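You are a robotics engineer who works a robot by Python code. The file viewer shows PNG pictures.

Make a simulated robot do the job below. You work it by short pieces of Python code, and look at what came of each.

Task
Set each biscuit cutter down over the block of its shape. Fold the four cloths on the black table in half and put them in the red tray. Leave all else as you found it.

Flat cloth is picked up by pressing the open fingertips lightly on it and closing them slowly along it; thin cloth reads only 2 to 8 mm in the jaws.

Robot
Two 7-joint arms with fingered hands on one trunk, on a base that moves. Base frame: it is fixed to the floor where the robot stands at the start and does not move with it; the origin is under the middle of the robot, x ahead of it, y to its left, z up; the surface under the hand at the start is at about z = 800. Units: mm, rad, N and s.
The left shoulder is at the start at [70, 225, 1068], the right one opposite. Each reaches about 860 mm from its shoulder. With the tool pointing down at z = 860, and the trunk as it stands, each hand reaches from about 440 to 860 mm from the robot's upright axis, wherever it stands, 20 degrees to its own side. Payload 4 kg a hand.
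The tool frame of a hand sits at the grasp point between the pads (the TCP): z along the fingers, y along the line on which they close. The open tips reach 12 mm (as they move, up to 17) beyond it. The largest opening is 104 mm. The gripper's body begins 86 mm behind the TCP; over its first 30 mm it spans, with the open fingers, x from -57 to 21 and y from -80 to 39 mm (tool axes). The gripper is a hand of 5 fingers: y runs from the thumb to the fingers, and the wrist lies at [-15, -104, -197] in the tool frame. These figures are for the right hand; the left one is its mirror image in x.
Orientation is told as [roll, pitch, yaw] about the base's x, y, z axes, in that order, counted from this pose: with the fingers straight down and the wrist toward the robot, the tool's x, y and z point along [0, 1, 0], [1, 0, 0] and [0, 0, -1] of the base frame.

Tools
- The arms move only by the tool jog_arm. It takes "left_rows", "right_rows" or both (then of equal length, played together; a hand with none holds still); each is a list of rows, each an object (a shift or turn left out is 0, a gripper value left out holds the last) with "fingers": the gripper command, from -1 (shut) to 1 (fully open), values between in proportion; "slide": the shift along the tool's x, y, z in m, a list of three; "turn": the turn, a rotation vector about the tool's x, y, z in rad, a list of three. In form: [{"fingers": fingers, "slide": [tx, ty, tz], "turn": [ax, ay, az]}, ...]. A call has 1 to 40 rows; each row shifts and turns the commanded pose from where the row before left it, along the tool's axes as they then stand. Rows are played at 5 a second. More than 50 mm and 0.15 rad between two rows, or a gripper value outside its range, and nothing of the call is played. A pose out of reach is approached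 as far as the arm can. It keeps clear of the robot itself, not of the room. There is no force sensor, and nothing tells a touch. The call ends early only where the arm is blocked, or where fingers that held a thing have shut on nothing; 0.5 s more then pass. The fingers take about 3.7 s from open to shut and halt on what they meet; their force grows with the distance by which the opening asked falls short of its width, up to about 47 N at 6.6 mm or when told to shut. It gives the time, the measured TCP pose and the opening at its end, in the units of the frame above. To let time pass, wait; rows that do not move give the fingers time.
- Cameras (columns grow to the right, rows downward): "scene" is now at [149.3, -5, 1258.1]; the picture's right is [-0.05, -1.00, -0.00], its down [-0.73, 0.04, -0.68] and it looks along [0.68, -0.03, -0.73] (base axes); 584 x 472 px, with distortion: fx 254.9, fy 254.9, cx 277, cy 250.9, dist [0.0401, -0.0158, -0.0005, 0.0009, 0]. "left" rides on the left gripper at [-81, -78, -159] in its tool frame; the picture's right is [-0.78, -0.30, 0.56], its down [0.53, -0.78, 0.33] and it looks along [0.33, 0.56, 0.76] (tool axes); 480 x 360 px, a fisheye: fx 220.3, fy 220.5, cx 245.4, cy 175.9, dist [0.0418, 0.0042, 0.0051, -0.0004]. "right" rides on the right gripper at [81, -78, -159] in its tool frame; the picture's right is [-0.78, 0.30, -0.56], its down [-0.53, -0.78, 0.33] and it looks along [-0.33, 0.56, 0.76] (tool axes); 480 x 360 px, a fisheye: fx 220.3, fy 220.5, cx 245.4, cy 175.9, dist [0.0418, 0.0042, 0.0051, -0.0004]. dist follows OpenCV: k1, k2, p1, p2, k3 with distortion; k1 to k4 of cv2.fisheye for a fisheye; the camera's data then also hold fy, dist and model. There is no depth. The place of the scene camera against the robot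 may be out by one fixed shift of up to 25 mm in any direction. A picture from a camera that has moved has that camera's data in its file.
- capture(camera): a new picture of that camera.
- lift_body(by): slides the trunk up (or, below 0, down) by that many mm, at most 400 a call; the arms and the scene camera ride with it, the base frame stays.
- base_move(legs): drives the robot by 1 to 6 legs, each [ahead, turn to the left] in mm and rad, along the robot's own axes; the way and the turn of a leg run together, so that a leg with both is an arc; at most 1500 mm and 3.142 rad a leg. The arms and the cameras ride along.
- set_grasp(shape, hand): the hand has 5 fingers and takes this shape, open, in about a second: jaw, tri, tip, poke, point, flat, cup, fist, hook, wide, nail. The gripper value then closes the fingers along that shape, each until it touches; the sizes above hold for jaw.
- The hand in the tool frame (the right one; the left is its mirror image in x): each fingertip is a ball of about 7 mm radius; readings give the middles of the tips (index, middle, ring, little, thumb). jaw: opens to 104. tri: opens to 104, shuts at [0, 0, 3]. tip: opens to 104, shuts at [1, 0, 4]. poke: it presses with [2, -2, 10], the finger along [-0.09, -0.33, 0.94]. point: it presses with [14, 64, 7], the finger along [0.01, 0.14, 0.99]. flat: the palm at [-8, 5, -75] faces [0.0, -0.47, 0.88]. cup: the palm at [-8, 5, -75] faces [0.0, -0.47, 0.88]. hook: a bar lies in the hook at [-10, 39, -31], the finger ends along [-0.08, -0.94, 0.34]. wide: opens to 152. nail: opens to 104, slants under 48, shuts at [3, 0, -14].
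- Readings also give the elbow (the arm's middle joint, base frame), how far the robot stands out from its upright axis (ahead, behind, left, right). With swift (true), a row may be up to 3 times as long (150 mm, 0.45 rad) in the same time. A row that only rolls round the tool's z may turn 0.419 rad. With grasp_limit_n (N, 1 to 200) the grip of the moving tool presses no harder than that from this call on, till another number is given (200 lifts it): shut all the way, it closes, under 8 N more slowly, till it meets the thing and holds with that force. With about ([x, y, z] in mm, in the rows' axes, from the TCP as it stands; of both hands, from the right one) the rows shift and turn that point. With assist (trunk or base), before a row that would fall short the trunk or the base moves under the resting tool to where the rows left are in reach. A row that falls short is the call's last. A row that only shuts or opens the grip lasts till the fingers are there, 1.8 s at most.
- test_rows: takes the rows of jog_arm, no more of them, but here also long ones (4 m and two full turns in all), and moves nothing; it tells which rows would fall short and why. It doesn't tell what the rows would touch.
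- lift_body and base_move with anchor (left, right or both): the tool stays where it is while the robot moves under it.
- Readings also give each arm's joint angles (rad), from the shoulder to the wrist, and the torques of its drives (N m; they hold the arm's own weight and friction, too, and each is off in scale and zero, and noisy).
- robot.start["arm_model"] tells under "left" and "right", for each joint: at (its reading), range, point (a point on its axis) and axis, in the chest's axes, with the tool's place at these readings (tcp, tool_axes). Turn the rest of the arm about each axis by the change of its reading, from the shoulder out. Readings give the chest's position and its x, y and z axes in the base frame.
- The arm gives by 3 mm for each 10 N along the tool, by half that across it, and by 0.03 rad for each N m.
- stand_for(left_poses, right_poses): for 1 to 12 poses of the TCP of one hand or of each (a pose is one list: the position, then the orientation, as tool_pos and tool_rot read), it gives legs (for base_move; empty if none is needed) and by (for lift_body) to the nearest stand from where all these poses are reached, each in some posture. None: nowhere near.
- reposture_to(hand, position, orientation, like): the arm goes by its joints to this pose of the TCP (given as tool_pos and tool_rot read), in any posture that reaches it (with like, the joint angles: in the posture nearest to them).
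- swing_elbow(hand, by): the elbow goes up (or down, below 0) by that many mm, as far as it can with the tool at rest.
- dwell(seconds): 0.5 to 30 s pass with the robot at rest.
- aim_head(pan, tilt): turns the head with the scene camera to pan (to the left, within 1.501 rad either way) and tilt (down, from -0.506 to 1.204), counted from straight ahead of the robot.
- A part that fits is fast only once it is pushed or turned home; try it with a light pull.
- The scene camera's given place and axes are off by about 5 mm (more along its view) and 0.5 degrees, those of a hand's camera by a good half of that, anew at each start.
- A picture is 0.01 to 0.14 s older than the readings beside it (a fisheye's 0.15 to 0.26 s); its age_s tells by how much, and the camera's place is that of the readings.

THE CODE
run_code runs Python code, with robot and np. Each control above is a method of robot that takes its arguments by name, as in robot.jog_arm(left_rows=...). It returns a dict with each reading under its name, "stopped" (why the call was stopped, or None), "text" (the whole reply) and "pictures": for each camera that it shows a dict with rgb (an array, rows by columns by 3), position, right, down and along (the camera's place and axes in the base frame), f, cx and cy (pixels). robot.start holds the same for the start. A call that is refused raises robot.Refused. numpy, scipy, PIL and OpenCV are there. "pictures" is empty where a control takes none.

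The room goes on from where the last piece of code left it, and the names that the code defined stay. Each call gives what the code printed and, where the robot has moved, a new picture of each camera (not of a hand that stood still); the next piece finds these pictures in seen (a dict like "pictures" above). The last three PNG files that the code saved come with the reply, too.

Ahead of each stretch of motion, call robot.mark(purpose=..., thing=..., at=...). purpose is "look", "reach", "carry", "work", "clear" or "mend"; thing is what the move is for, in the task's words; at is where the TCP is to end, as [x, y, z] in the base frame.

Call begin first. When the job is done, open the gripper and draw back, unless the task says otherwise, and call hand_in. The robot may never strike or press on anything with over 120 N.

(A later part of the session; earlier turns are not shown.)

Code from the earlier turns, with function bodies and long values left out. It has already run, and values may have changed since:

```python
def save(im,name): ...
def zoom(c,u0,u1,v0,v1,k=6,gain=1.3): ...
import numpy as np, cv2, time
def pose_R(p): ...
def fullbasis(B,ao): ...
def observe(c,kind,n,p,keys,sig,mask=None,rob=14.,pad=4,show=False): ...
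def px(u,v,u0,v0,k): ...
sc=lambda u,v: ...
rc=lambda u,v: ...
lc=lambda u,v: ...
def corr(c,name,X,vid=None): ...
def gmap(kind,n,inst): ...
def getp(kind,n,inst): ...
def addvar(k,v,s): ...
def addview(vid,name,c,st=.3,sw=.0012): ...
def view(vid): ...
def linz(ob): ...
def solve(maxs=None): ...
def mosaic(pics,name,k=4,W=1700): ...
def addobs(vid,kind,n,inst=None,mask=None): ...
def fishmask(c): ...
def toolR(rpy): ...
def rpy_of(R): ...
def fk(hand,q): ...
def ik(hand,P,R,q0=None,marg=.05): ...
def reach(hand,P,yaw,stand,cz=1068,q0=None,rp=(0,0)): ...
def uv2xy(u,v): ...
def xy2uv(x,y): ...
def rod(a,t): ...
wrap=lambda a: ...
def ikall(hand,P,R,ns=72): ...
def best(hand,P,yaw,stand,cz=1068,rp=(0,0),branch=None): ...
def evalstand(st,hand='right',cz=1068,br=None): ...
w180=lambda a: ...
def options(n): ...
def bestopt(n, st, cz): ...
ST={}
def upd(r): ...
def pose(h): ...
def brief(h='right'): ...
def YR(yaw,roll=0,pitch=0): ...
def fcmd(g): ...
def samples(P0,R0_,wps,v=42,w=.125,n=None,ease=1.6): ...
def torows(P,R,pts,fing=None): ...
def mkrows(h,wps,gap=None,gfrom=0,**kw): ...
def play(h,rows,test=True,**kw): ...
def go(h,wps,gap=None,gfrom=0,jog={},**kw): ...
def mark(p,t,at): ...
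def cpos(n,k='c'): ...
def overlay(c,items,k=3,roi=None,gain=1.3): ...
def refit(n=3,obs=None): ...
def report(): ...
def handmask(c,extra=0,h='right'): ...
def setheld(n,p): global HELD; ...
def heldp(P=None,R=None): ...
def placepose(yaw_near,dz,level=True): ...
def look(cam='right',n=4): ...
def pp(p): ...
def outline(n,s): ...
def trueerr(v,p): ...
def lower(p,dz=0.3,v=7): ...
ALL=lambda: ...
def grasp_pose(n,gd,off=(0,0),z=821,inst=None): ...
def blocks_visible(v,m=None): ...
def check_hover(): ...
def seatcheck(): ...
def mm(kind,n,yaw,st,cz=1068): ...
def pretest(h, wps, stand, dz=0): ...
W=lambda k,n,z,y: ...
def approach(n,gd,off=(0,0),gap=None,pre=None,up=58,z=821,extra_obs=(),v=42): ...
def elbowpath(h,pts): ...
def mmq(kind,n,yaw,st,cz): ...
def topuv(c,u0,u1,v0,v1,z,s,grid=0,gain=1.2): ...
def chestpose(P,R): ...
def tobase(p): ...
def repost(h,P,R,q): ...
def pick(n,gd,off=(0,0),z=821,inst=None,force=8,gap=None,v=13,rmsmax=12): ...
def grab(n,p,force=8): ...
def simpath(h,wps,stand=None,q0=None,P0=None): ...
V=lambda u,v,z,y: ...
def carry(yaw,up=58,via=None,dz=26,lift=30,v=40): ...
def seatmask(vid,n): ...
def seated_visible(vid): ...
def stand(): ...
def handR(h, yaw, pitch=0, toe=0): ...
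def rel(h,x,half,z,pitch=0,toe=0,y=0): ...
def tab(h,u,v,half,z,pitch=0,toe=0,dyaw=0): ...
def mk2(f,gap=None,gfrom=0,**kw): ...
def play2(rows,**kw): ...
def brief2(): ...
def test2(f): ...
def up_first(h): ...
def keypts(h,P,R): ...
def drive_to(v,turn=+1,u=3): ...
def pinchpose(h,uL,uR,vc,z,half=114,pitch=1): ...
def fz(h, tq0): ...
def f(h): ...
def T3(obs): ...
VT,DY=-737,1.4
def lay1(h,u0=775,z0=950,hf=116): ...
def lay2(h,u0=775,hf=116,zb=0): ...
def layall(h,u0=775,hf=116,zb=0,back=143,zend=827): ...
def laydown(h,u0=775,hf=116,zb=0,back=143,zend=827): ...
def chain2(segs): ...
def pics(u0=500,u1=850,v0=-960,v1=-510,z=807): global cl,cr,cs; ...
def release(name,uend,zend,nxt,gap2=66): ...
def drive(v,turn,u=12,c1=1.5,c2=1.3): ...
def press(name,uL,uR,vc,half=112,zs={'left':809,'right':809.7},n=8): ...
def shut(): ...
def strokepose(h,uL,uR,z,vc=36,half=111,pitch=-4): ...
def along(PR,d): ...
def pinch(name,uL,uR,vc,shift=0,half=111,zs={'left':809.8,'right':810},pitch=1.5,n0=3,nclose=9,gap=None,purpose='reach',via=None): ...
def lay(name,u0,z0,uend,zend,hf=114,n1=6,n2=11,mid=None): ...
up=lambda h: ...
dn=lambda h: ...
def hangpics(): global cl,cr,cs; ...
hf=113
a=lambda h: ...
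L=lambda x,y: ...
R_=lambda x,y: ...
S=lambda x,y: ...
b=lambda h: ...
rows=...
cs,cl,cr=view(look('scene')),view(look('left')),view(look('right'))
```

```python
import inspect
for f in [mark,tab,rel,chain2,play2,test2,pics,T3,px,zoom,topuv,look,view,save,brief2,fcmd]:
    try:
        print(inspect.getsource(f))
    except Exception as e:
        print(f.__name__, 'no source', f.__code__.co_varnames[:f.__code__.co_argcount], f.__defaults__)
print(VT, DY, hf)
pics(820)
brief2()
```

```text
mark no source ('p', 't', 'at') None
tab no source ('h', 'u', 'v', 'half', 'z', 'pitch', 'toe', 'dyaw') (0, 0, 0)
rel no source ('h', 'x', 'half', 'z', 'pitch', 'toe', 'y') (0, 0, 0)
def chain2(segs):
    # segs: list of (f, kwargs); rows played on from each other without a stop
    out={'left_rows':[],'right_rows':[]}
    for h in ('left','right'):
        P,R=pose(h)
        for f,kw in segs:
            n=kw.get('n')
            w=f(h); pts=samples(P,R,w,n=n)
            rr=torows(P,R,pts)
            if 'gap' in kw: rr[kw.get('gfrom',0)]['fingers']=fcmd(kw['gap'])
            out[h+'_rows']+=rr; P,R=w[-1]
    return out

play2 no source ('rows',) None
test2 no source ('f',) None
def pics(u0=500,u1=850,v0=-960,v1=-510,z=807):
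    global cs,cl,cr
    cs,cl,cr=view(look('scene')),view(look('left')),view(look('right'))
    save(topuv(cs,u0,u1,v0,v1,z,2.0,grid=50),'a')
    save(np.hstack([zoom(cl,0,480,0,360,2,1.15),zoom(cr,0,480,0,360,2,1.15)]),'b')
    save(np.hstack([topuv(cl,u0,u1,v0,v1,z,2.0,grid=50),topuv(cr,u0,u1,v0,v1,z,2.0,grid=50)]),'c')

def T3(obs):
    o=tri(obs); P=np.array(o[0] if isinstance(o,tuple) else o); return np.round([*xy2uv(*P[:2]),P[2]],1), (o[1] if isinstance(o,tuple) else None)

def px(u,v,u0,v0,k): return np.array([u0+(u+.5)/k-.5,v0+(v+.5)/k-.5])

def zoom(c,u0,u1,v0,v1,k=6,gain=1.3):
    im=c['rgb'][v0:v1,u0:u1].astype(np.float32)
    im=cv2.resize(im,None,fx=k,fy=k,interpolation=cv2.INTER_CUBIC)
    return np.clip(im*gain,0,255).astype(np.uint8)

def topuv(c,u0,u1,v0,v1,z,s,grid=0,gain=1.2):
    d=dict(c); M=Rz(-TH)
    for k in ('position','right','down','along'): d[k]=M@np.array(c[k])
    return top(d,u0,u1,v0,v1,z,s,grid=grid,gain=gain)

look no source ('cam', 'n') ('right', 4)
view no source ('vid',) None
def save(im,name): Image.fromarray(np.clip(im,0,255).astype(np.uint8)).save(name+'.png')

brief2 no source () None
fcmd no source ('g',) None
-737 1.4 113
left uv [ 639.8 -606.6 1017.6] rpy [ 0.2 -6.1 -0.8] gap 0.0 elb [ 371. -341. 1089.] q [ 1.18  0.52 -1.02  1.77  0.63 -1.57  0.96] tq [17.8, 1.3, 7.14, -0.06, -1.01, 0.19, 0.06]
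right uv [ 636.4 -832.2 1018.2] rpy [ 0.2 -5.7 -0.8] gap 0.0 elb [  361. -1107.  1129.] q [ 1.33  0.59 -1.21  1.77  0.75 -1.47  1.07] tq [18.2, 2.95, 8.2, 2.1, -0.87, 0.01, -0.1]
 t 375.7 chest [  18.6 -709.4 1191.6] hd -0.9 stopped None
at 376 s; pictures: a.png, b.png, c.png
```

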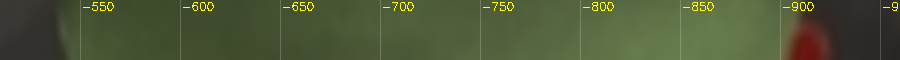

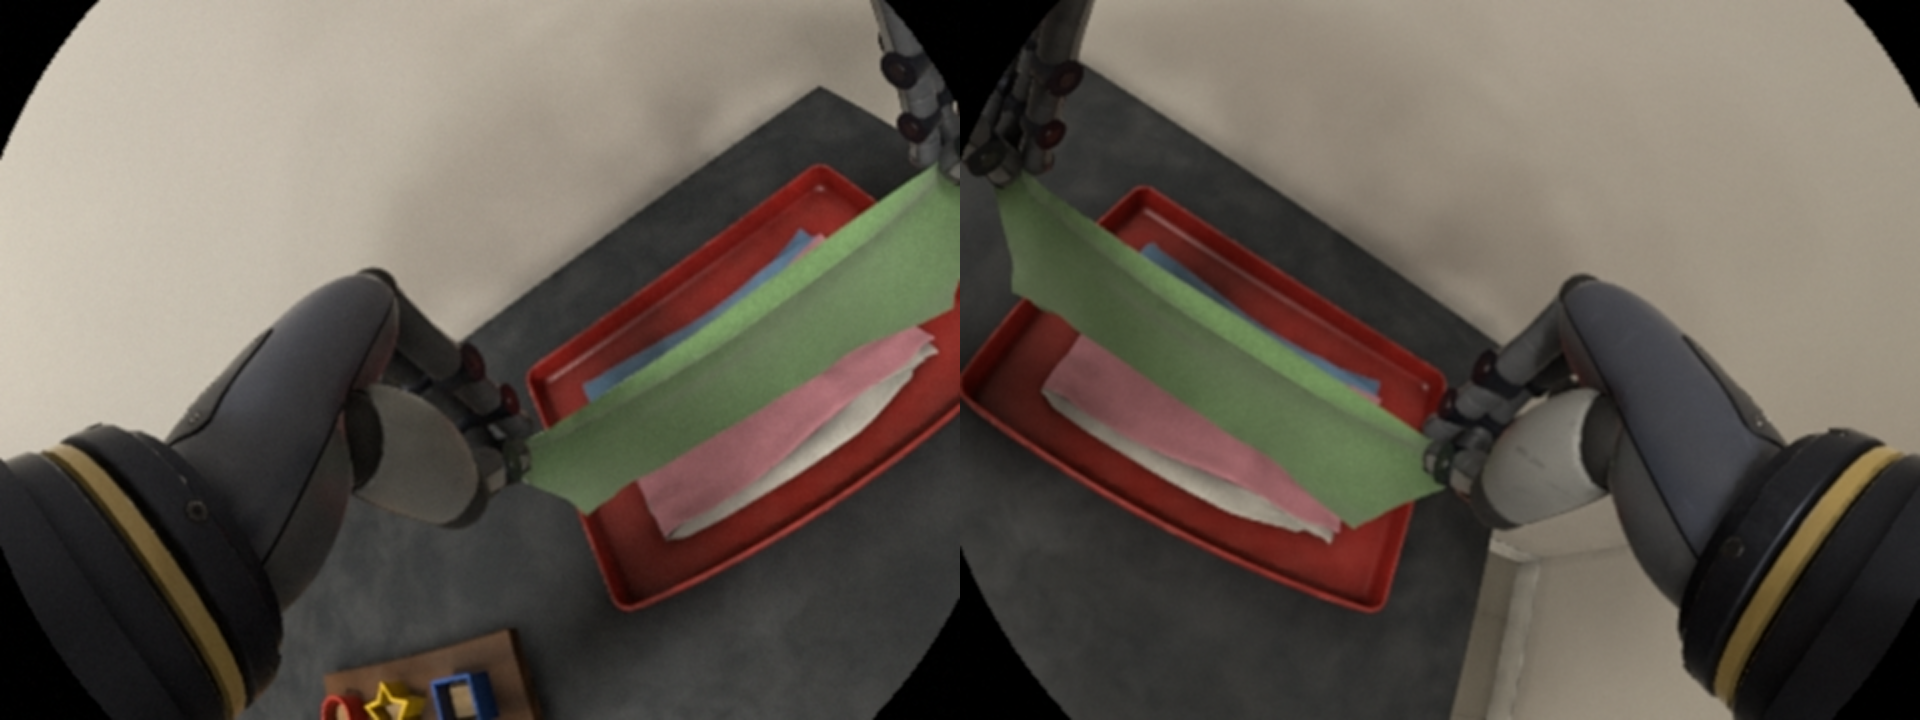

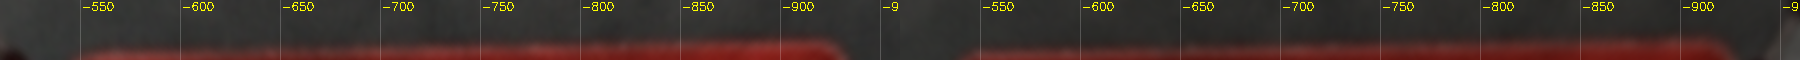

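```python
pics(z=822)
save(zoom(cs,80,520,100,472,2,1.2),'a')
```

```text
at 376 s; pictures: b.png, c.png, a.png
```

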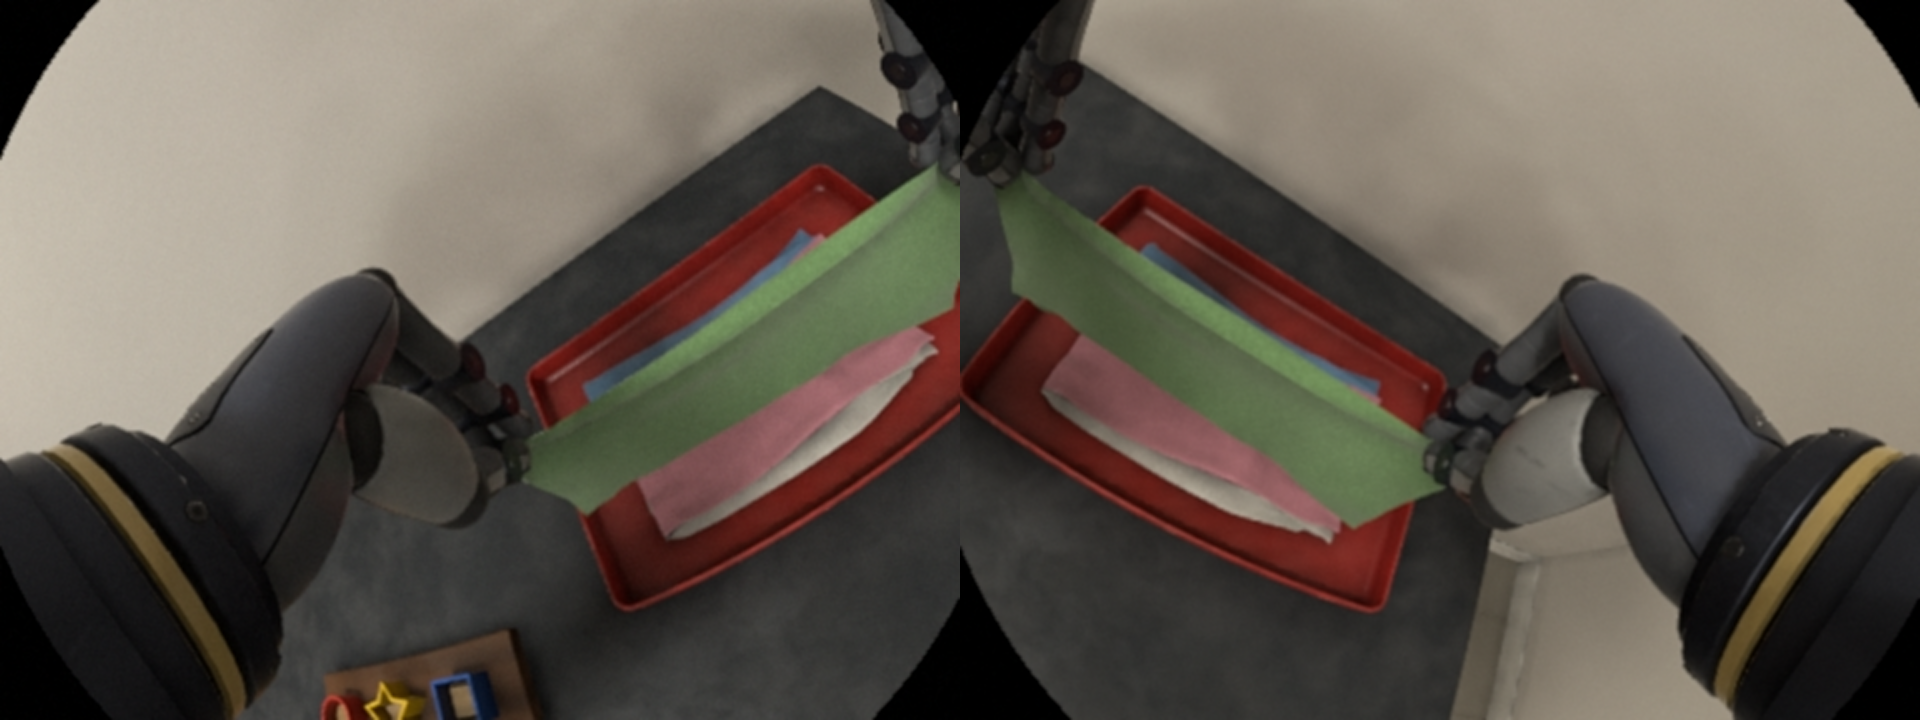

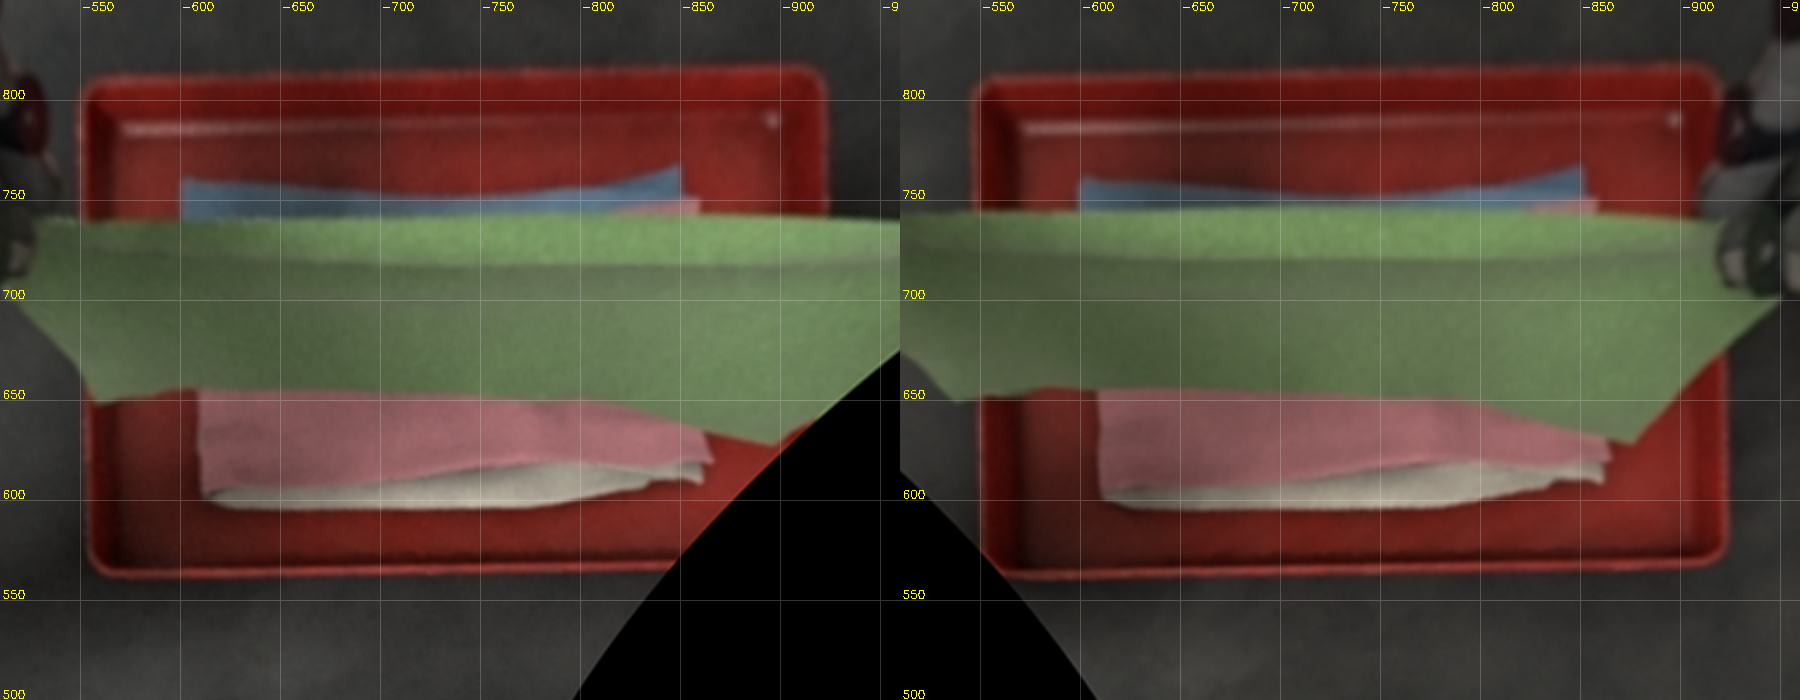

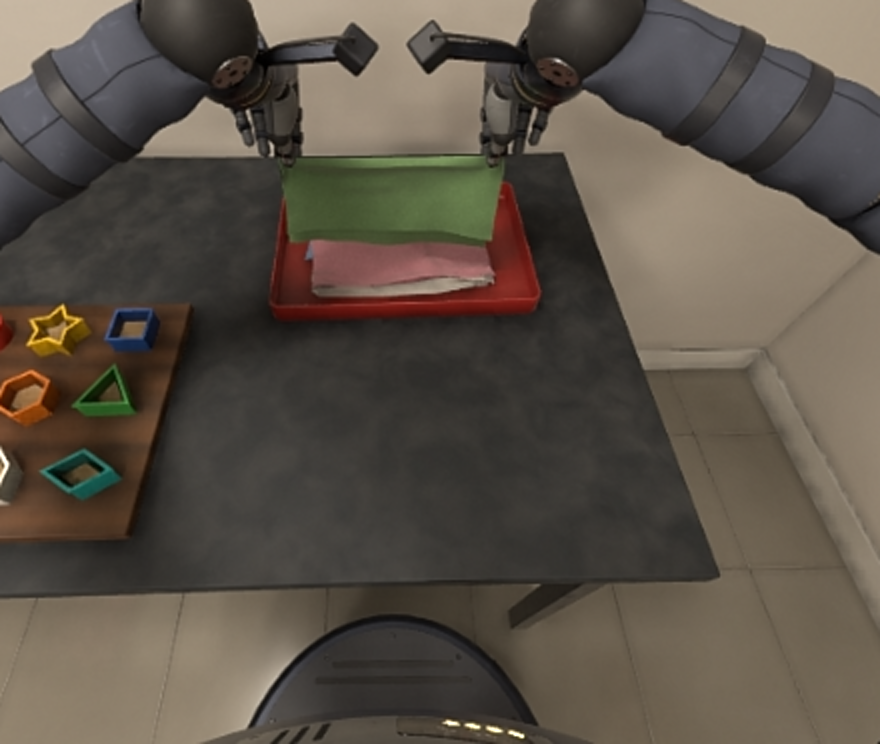

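```python
f=lambda u,z,p: (lambda h:[tab(h,u,VT,hf,z,p,0,DY)])
rows=chain2([(f(613,992,6),dict(n=3)),(f(613,985,6),dict(n=1)),(f(628,966,6),dict(n=2)),(f(648,944,5),dict(n=2)),(f(722,868,1),dict(n=6)),(f(746,840,0),dict(n=3))])
end=tab('right',746,VT,hf,840,0,0,DY)[0]
mark('carry','green cloth',end)
play2(rows)
pics(z=828)
```

```text
left uv [ 743.  -625.   840.4] rpy [0.  0.1 1.3] gap 0.0 elb [ 385. -433. 1048.] q [ 1.09  0.23 -1.11  0.99  0.55 -1.09  0.8 ] tq [19.51, 1.83, 5.21, 1.73, -0.8, 0.26, 0.08]
right uv [ 748.1 -850.4  840.2] rpy [-0.  -0.1  1.3] gap 0.0 elb [  380. -1027.  1073.] q [ 1.17  0.32 -1.29  0.98  0.76 -0.96  0.73] tq [22.02, 1.76, 5.87, 2.88, -0.64, 0.16, -0.11]
 t 380.2 chest [  18.2 -710.1 1191.4] hd -0.9 stopped None
at 380 s; pictures: scene, right, left, a.png, b.png, c.png
```

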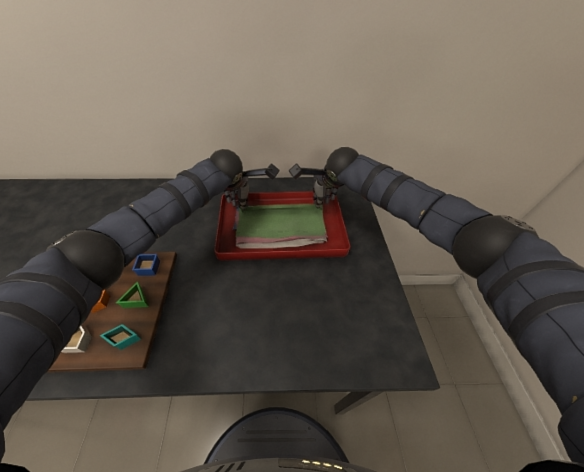

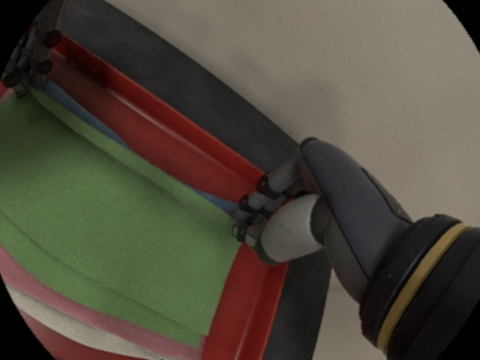

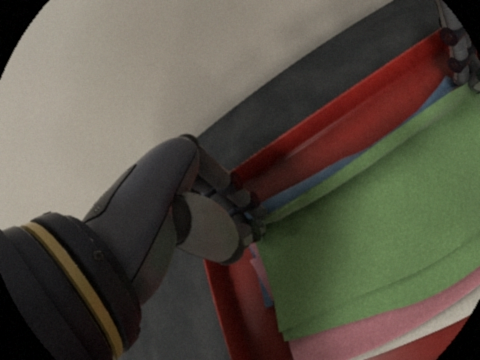

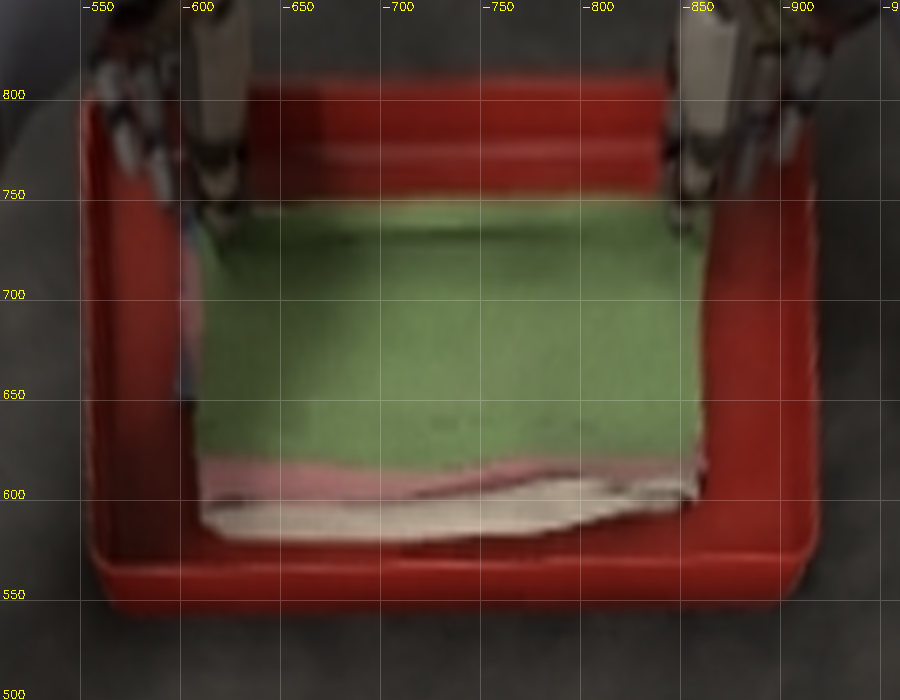

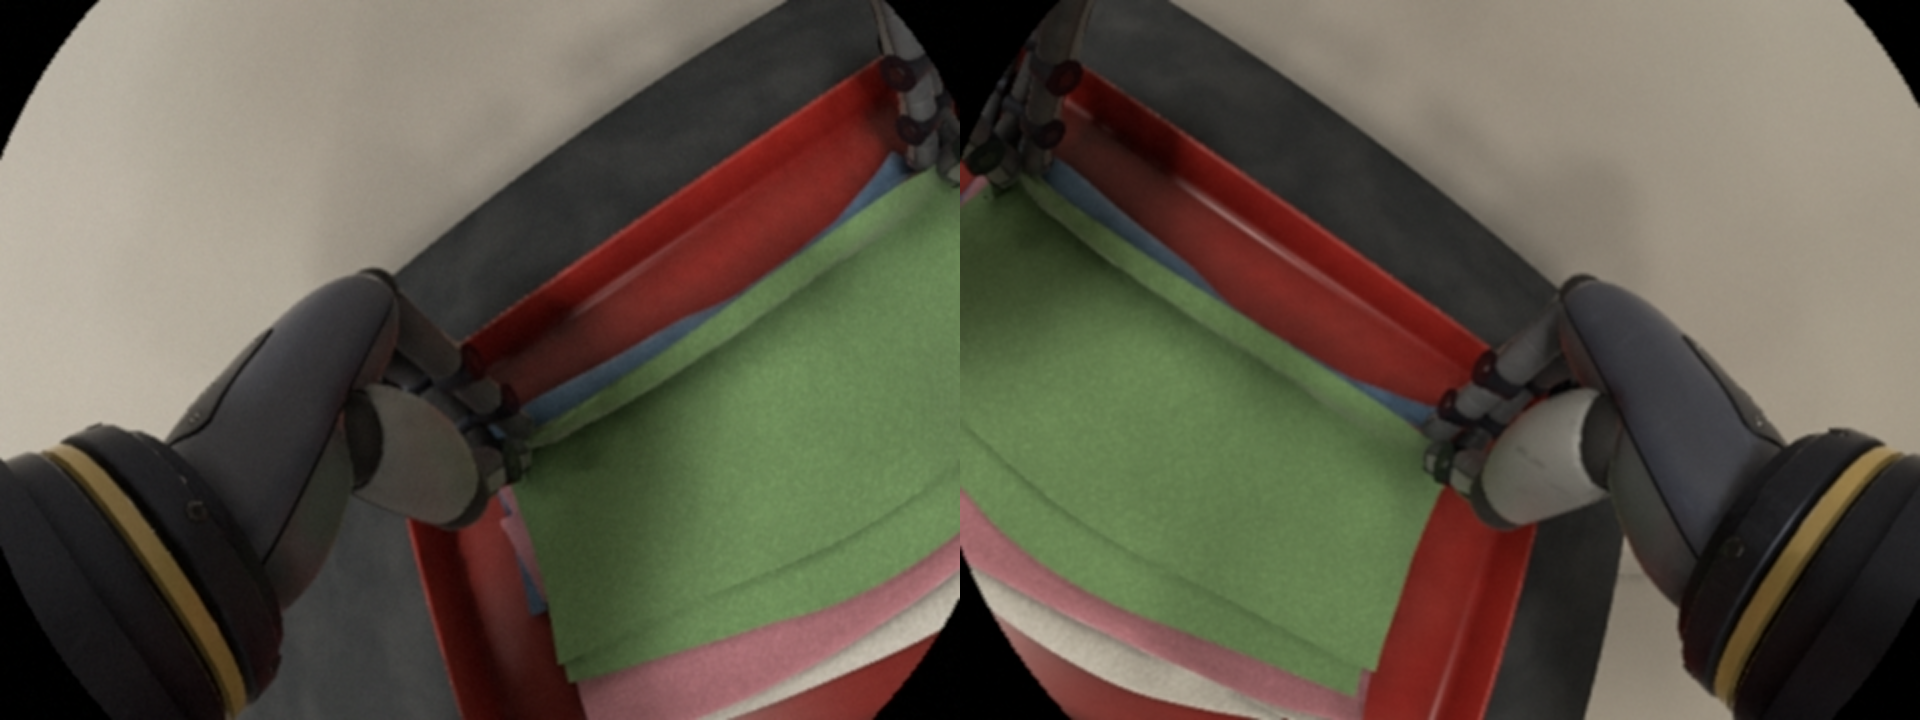

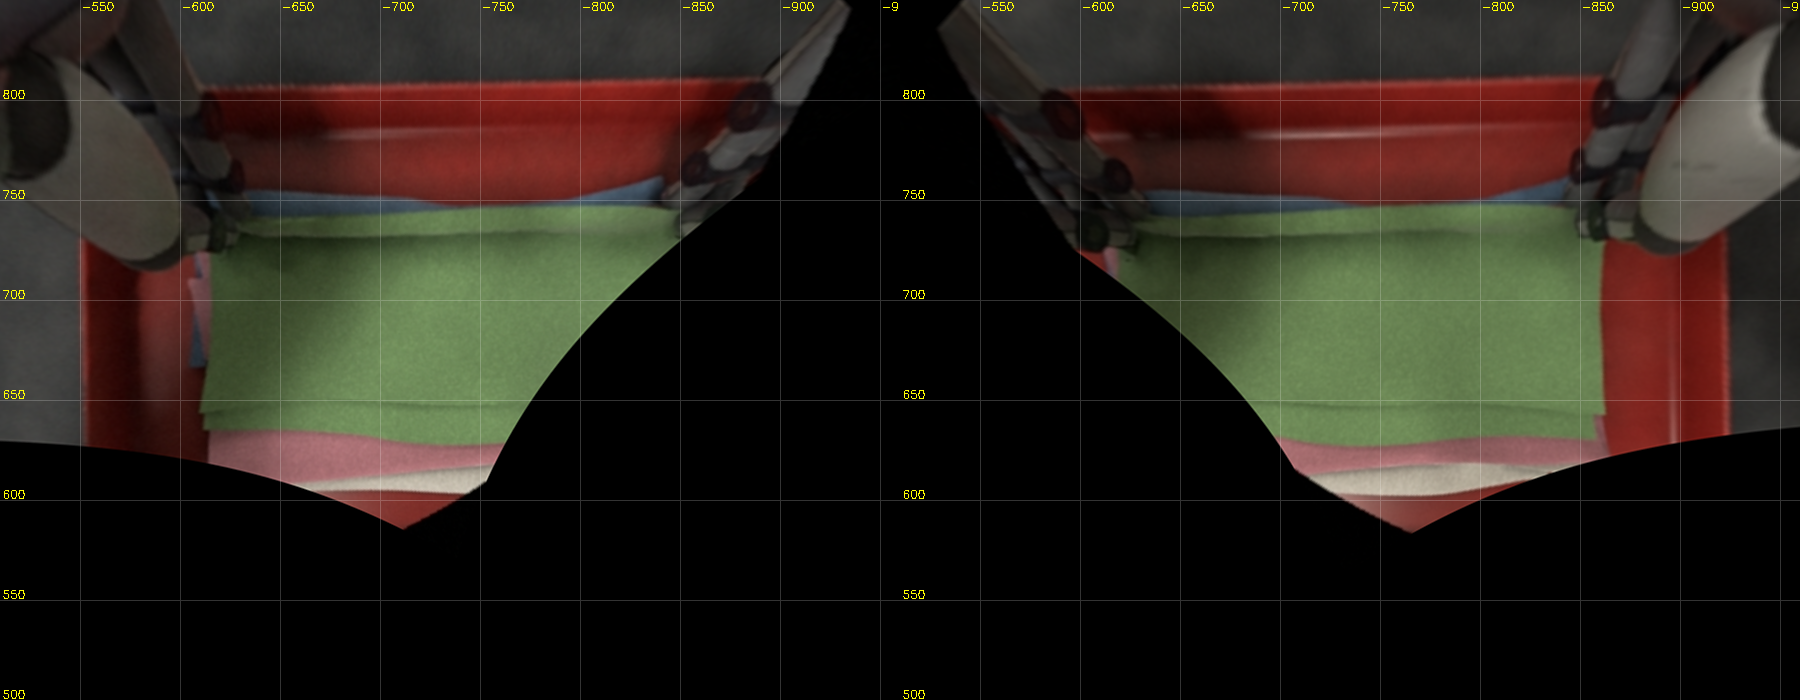

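```python
end=tab('right',742,VT,hf,915,0,0,DY)[0]
mark('clear','green cloth',end)
r0=[{'fingers':fcmd(24)}]
rows=chain2([(f(746,864,0),dict(n=3)),(f(742,915,0),dict(n=3,gap=45,gfrom=1))])
rows={k:r0+v for k,v in rows.items()}
play2(rows)
pics(z=828)
```

```text
left uv [ 739.4 -623.4  914.7] rpy [0.1 0.1 1.3] gap 45.1 elb [ 395. -417. 1077.] q [ 1.18  0.28 -1.09  1.13  0.62 -1.25  0.8 ] tq [20.06, -0.03, 6.22, 1.64, -0.64, 0.51, 0.02]
right uv [ 745.8 -849.3  914.9] rpy [-0.1 -0.1  1.3] gap 44.7 elb [  386. -1043.  1105.] q [ 1.28  0.37 -1.27  1.1   0.82 -1.11  0.73] tq [21.95, 0.68, 6.75, 2.59, -0.51, 0.52, -0.04]
 t 383.1 chest [  18.7 -710.  1190.7] hd -0.9 stopped None
at 383 s; pictures: scene, right, left, a.png, b.png, c.png
```

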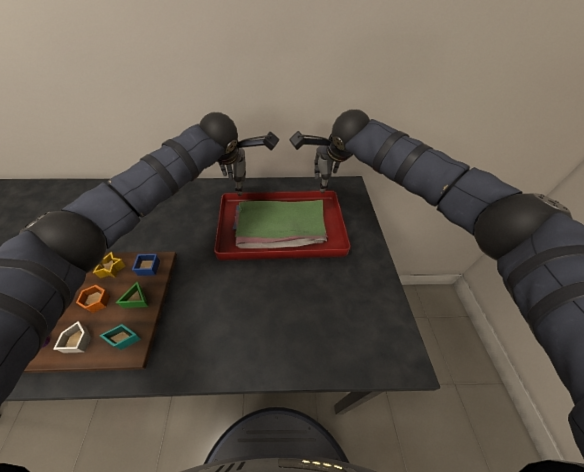

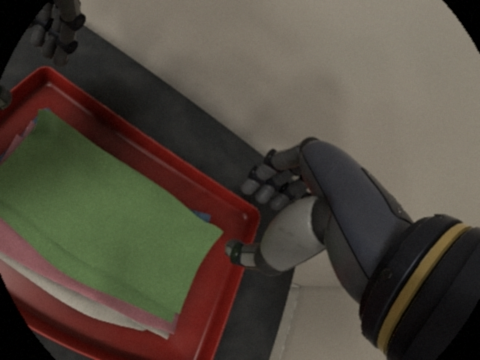

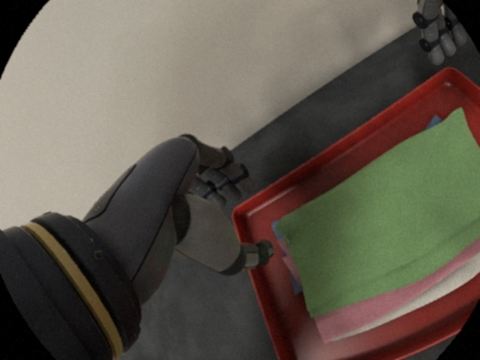

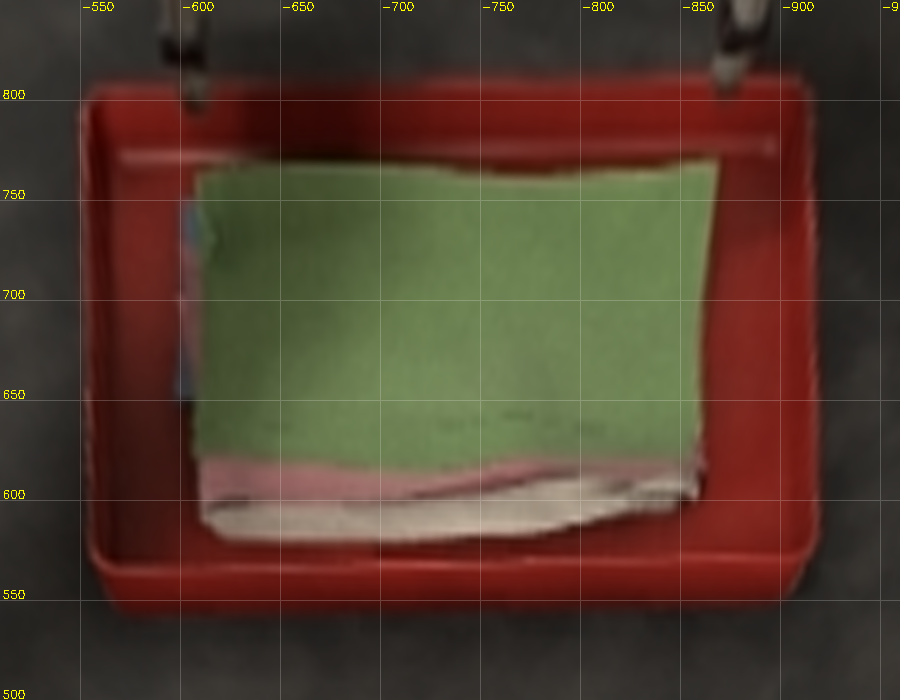

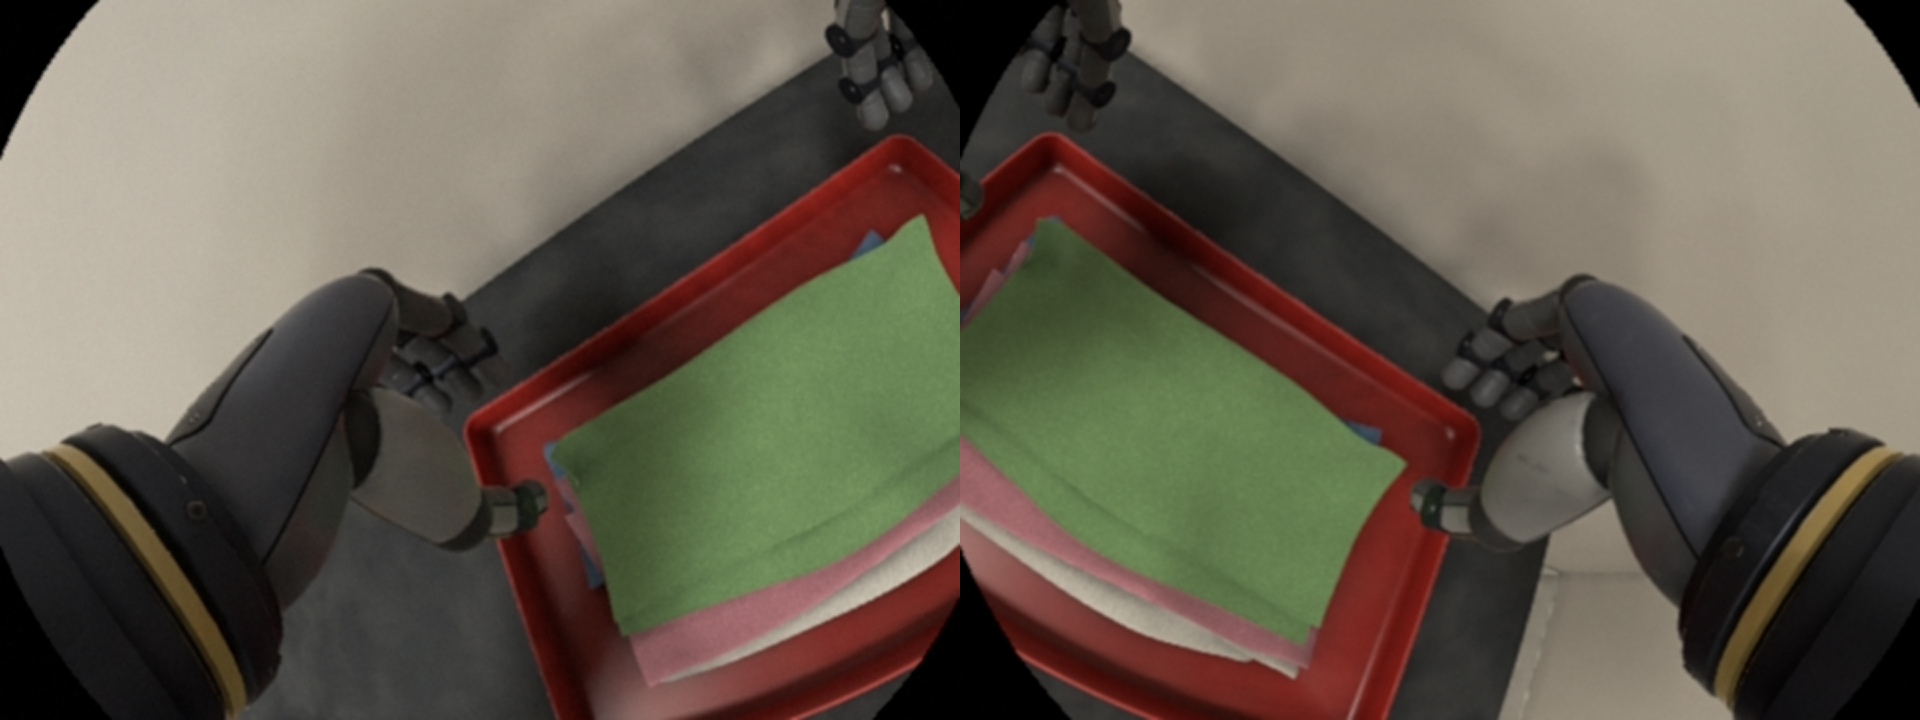

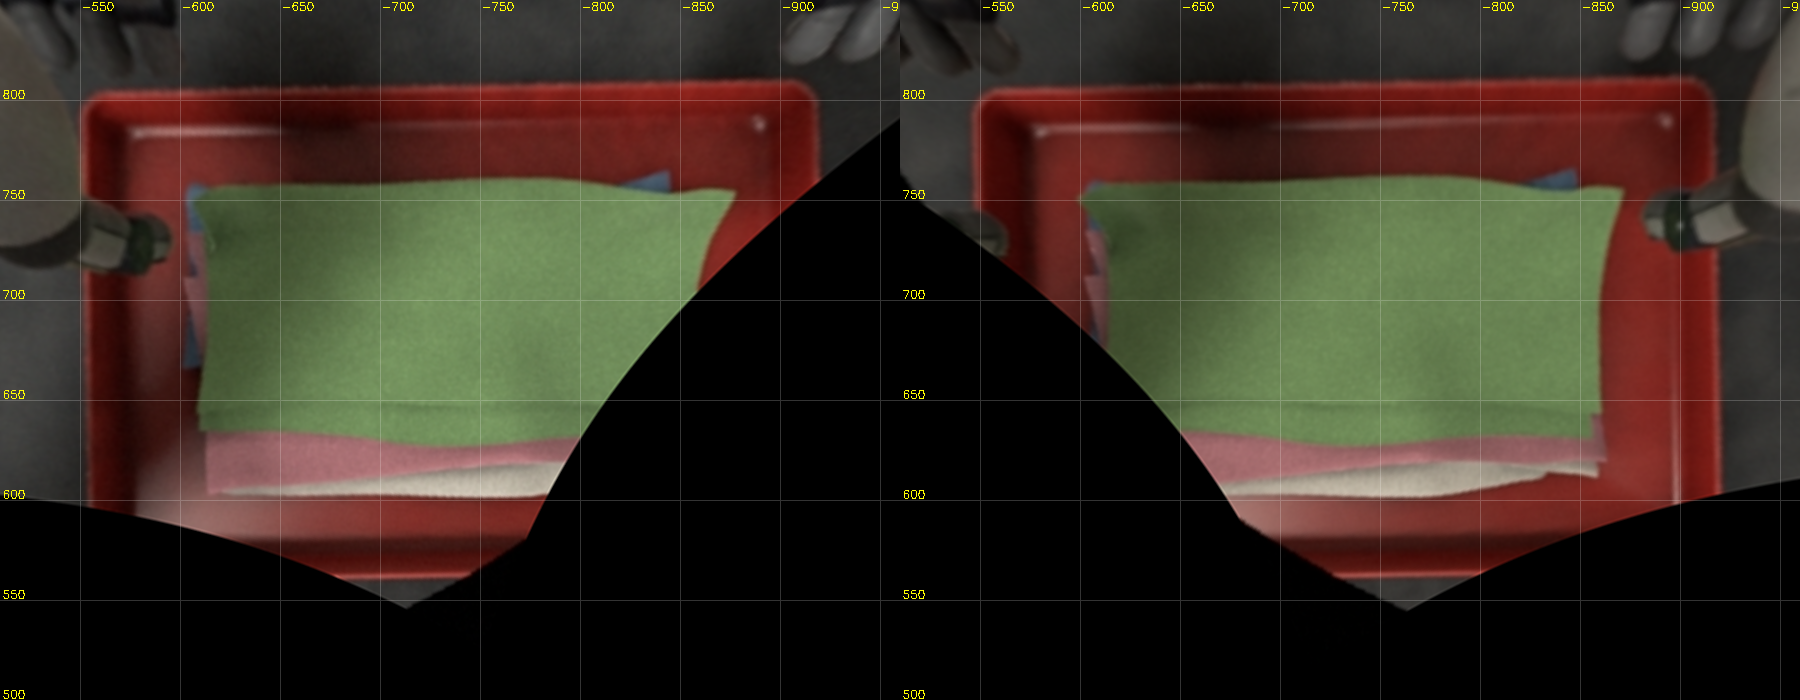

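```python
print('fold R',T3([(cl,px(923,215,0,0,2)),(cr,px(447,463,0,0,2))]))
print('fold L',T3([(cl,px(550,447,0,0,2)),(cr,px(78,220,0,0,2))]))
print('blue R',T3([(cl,px(873,231,0,0,2)),(cr,px(421,428,0,0,2))]))
save(zoom(cs,205,365,180,270,8,1.25),'a')
save(zoom(cl,250,480,80,360,4,1.4),'b')
save(zoom(cr,0,250,80,360,4,1.4),'c')
```

```text
fold R (array([ 746.5, -862.9,  848.9]), [array([-0.5, -0.8]), array([-0.5,  0.8])])
fold L (array([ 740.7, -621.5,  860.3]), [array([0.8, 1.3]), array([ 0.9, -1.4])])
blue R (array([ 767.5, -848.5,  821.4]), [array([-0.8, -1.3]), array([-0.8,  1.1])])
at 383 s; pictures: a.png, b.png, c.png
```

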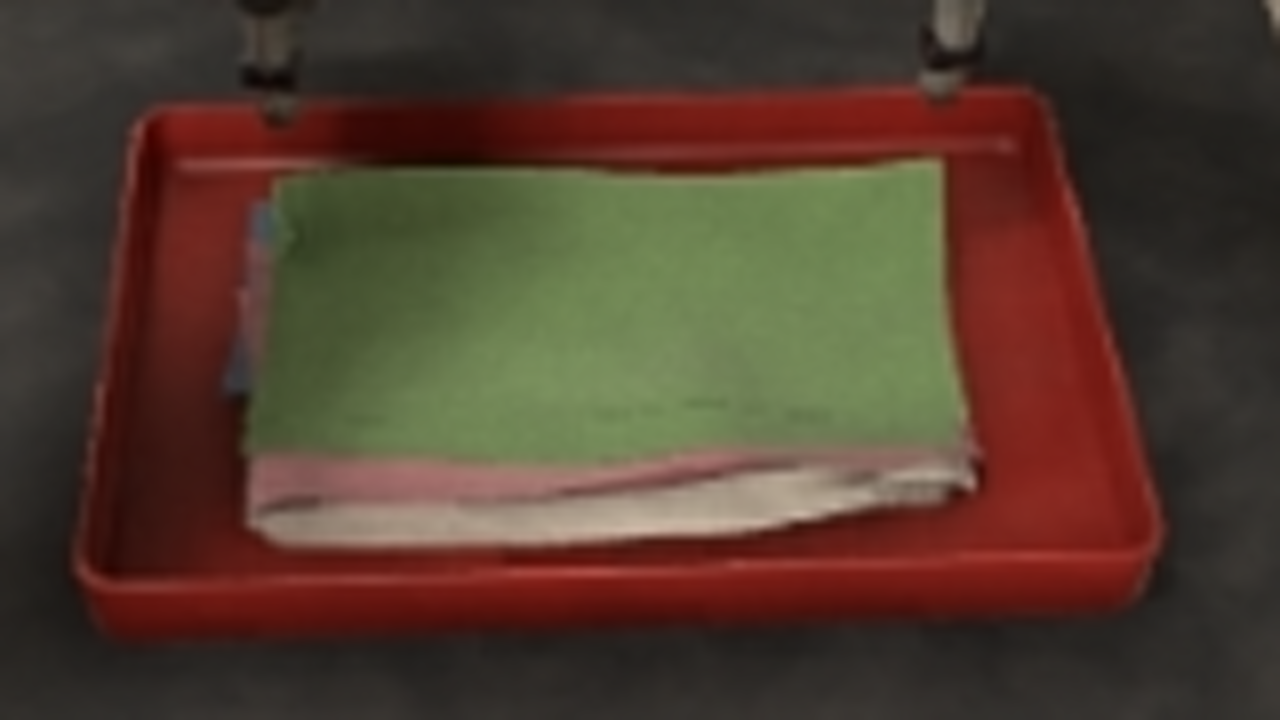

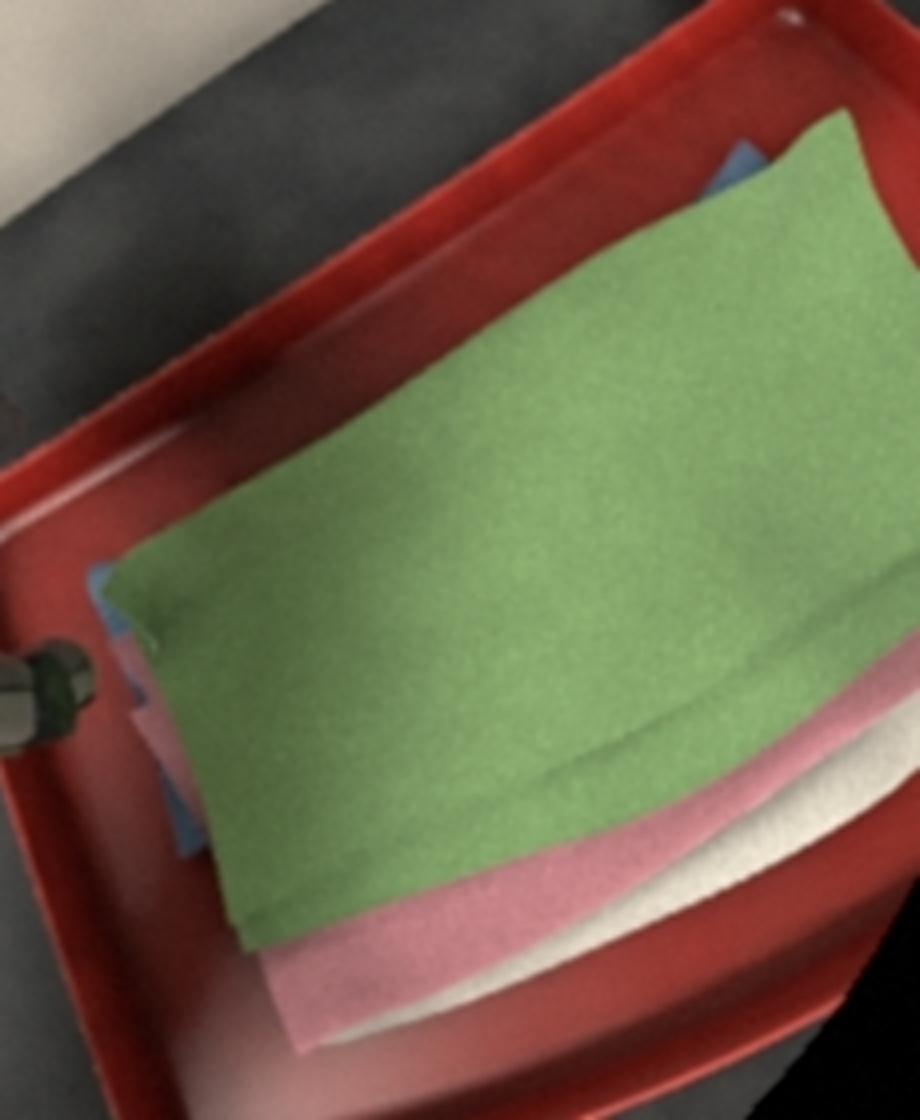

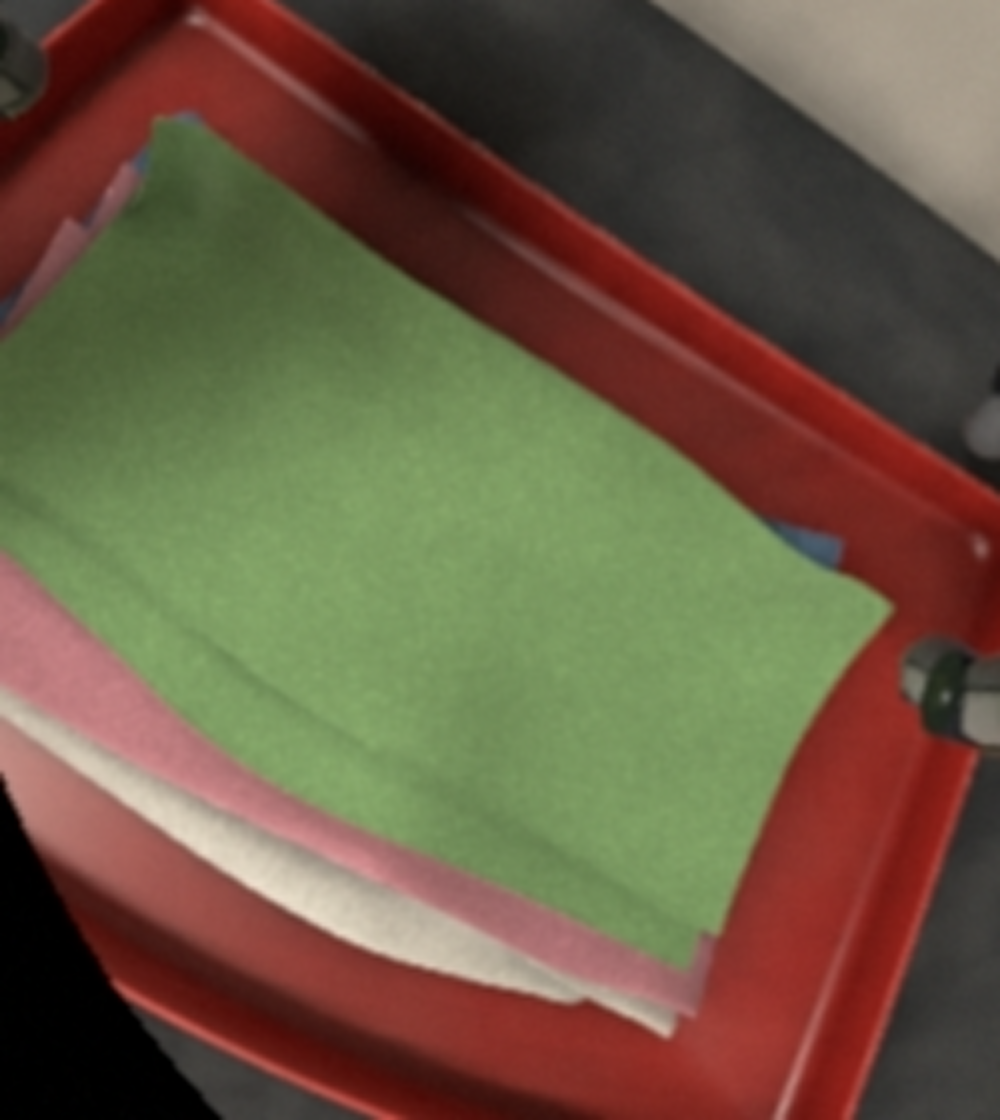

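```python
L=lambda x,y:(cl,px(x,y,250,80,4)); R=lambda x,y:(cr,px(x,y,0,80,4)); S=lambda x,y:(cs,px(x,y,205,180,8))
print('fold L',T3([L(103,590),R(153,122),S(273,186)]))
print('fold L (hands)',T3([L(103,590),R(153,122)]))
print('fold R',T3([L(847,108),R(893,606),S(943,158)]))
print('kink L',T3([L(157,645),R(143,188),S(293,240)]))
print('pink hem L',T3([L(132,712),R(68,218),S(238,292)]))
print('blue L',T3([L(180,855),S(224,392)]))
print('green hem L',T3([L(245,950),S(250,455)]))
print('green top hem L',T3([L(228,920),S(245,440)]))
print('green top hem R',T3([R(717,937),S(970,425)]))
print('pink fold L',T3([L(303,1053),S(250,522)]))
print('pink fold R',T3([R(695,1015),S(985,462)]))
```

```text
fold L (array([ 744.3, -610.9,  841.5]), [array([-1.3,  1. ]), array([1.1, 1.1]), array([ 0.1, -0.2])])
fold L (hands) (array([ 739.7, -618.5,  855.7]), [array([0., 0.]), array([ 0., -0.])])
fold R (array([ 747. , -863.7,  847.8]), [array([-0.7, -0.3]), array([0.2, 0.9]), array([-0.1, -0. ])])
kink L (array([ 728.2, -617.1,  829.4]), [array([-1.4, -1.5]), array([-0.7,  3.2]), array([-0.2, -0.3])])
pink hem L (array([ 713.3, -596.6,  816.4]), [array([-1. ,  0.3]), array([0.6, 1.1]), array([ 0. , -0.1])])
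blue L (array([ 666.9, -594.3,  810.5]), [array([-0.,  0.]), array([0., 0.])])
green hem L (array([ 633.5, -605.8,  814.1]), [array([ 0.8, -0.2]), array([-0.3, -0.1])])
green top hem L (array([ 643.3, -602.9,  811.1]), [array([ 0.8, -0.1]), array([-0.3, -0.1])])
green top hem R (array([ 641.6, -865.1,  814.9]), [array([-0.3, -0.1]), array([ 0.1, -0. ])])
pink fold L (array([ 600. , -610.5,  816.4]), [array([-0.8,  0.2]), array([0.3, 0.1])])
pink fold R (array([ 618.6, -865.9,  821. ]), [array([-0.1, -0. ]), array([ 0., -0.])])
at 383 s; pictures: none, as the robot has not moved
```

```python
g=lambda h:[rel(h,520,135,1010,8)]
mark('clear','green cloth',g('right')[0][0])
rows=chain2([(f(715,950,2),dict(n=2,gap=104,gfrom=0)),(g,dict(n=8))])
play2(rows)
cs,cl,cr=view(look('scene')),view(look('left')),view(look('right'))
save(zoom(cs,0,584,0,472,2,1.2),'a')
save(np.hstack([zoom(cl,0,480,0,360,2,1.15),zoom(cr,0,480,0,360,2,1.15)]),'b')
save(np.hstack([topuv(cl,500,850,-960,-510,822,2.0,grid=50),topuv(cr,500,850,-960,-510,822,2.0,grid=50)]),'c')
```

```text
left uv [ 540.2 -584.  1008.8] rpy [ 0.2 -8.4 -0.8] gap 94.2 elb [ 331. -290. 1074.] q [ 1.06  0.7  -1.    2.2   0.6  -1.7   1.14] tq [14.16, 2.01, 6.91, -0.15, -0.84, 0.31, -0.02]
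right uv [ 537.2 -853.7 1011.3] rpy [ 0.3 -7.6 -0.5] gap 97.7 elb [  319. -1158.  1121.] q [ 1.25  0.78 -1.2   2.19  0.71 -1.59  1.25] tq [15.87, 1.81, 7.25, 1.63, -0.7, 0.2, -0.07]
 t 385.6 chest [  18.9 -710.  1191.8] hd -0.9 stopped None
at 388 s; pictures: scene, right, left, a.png, b.png, c.png
```

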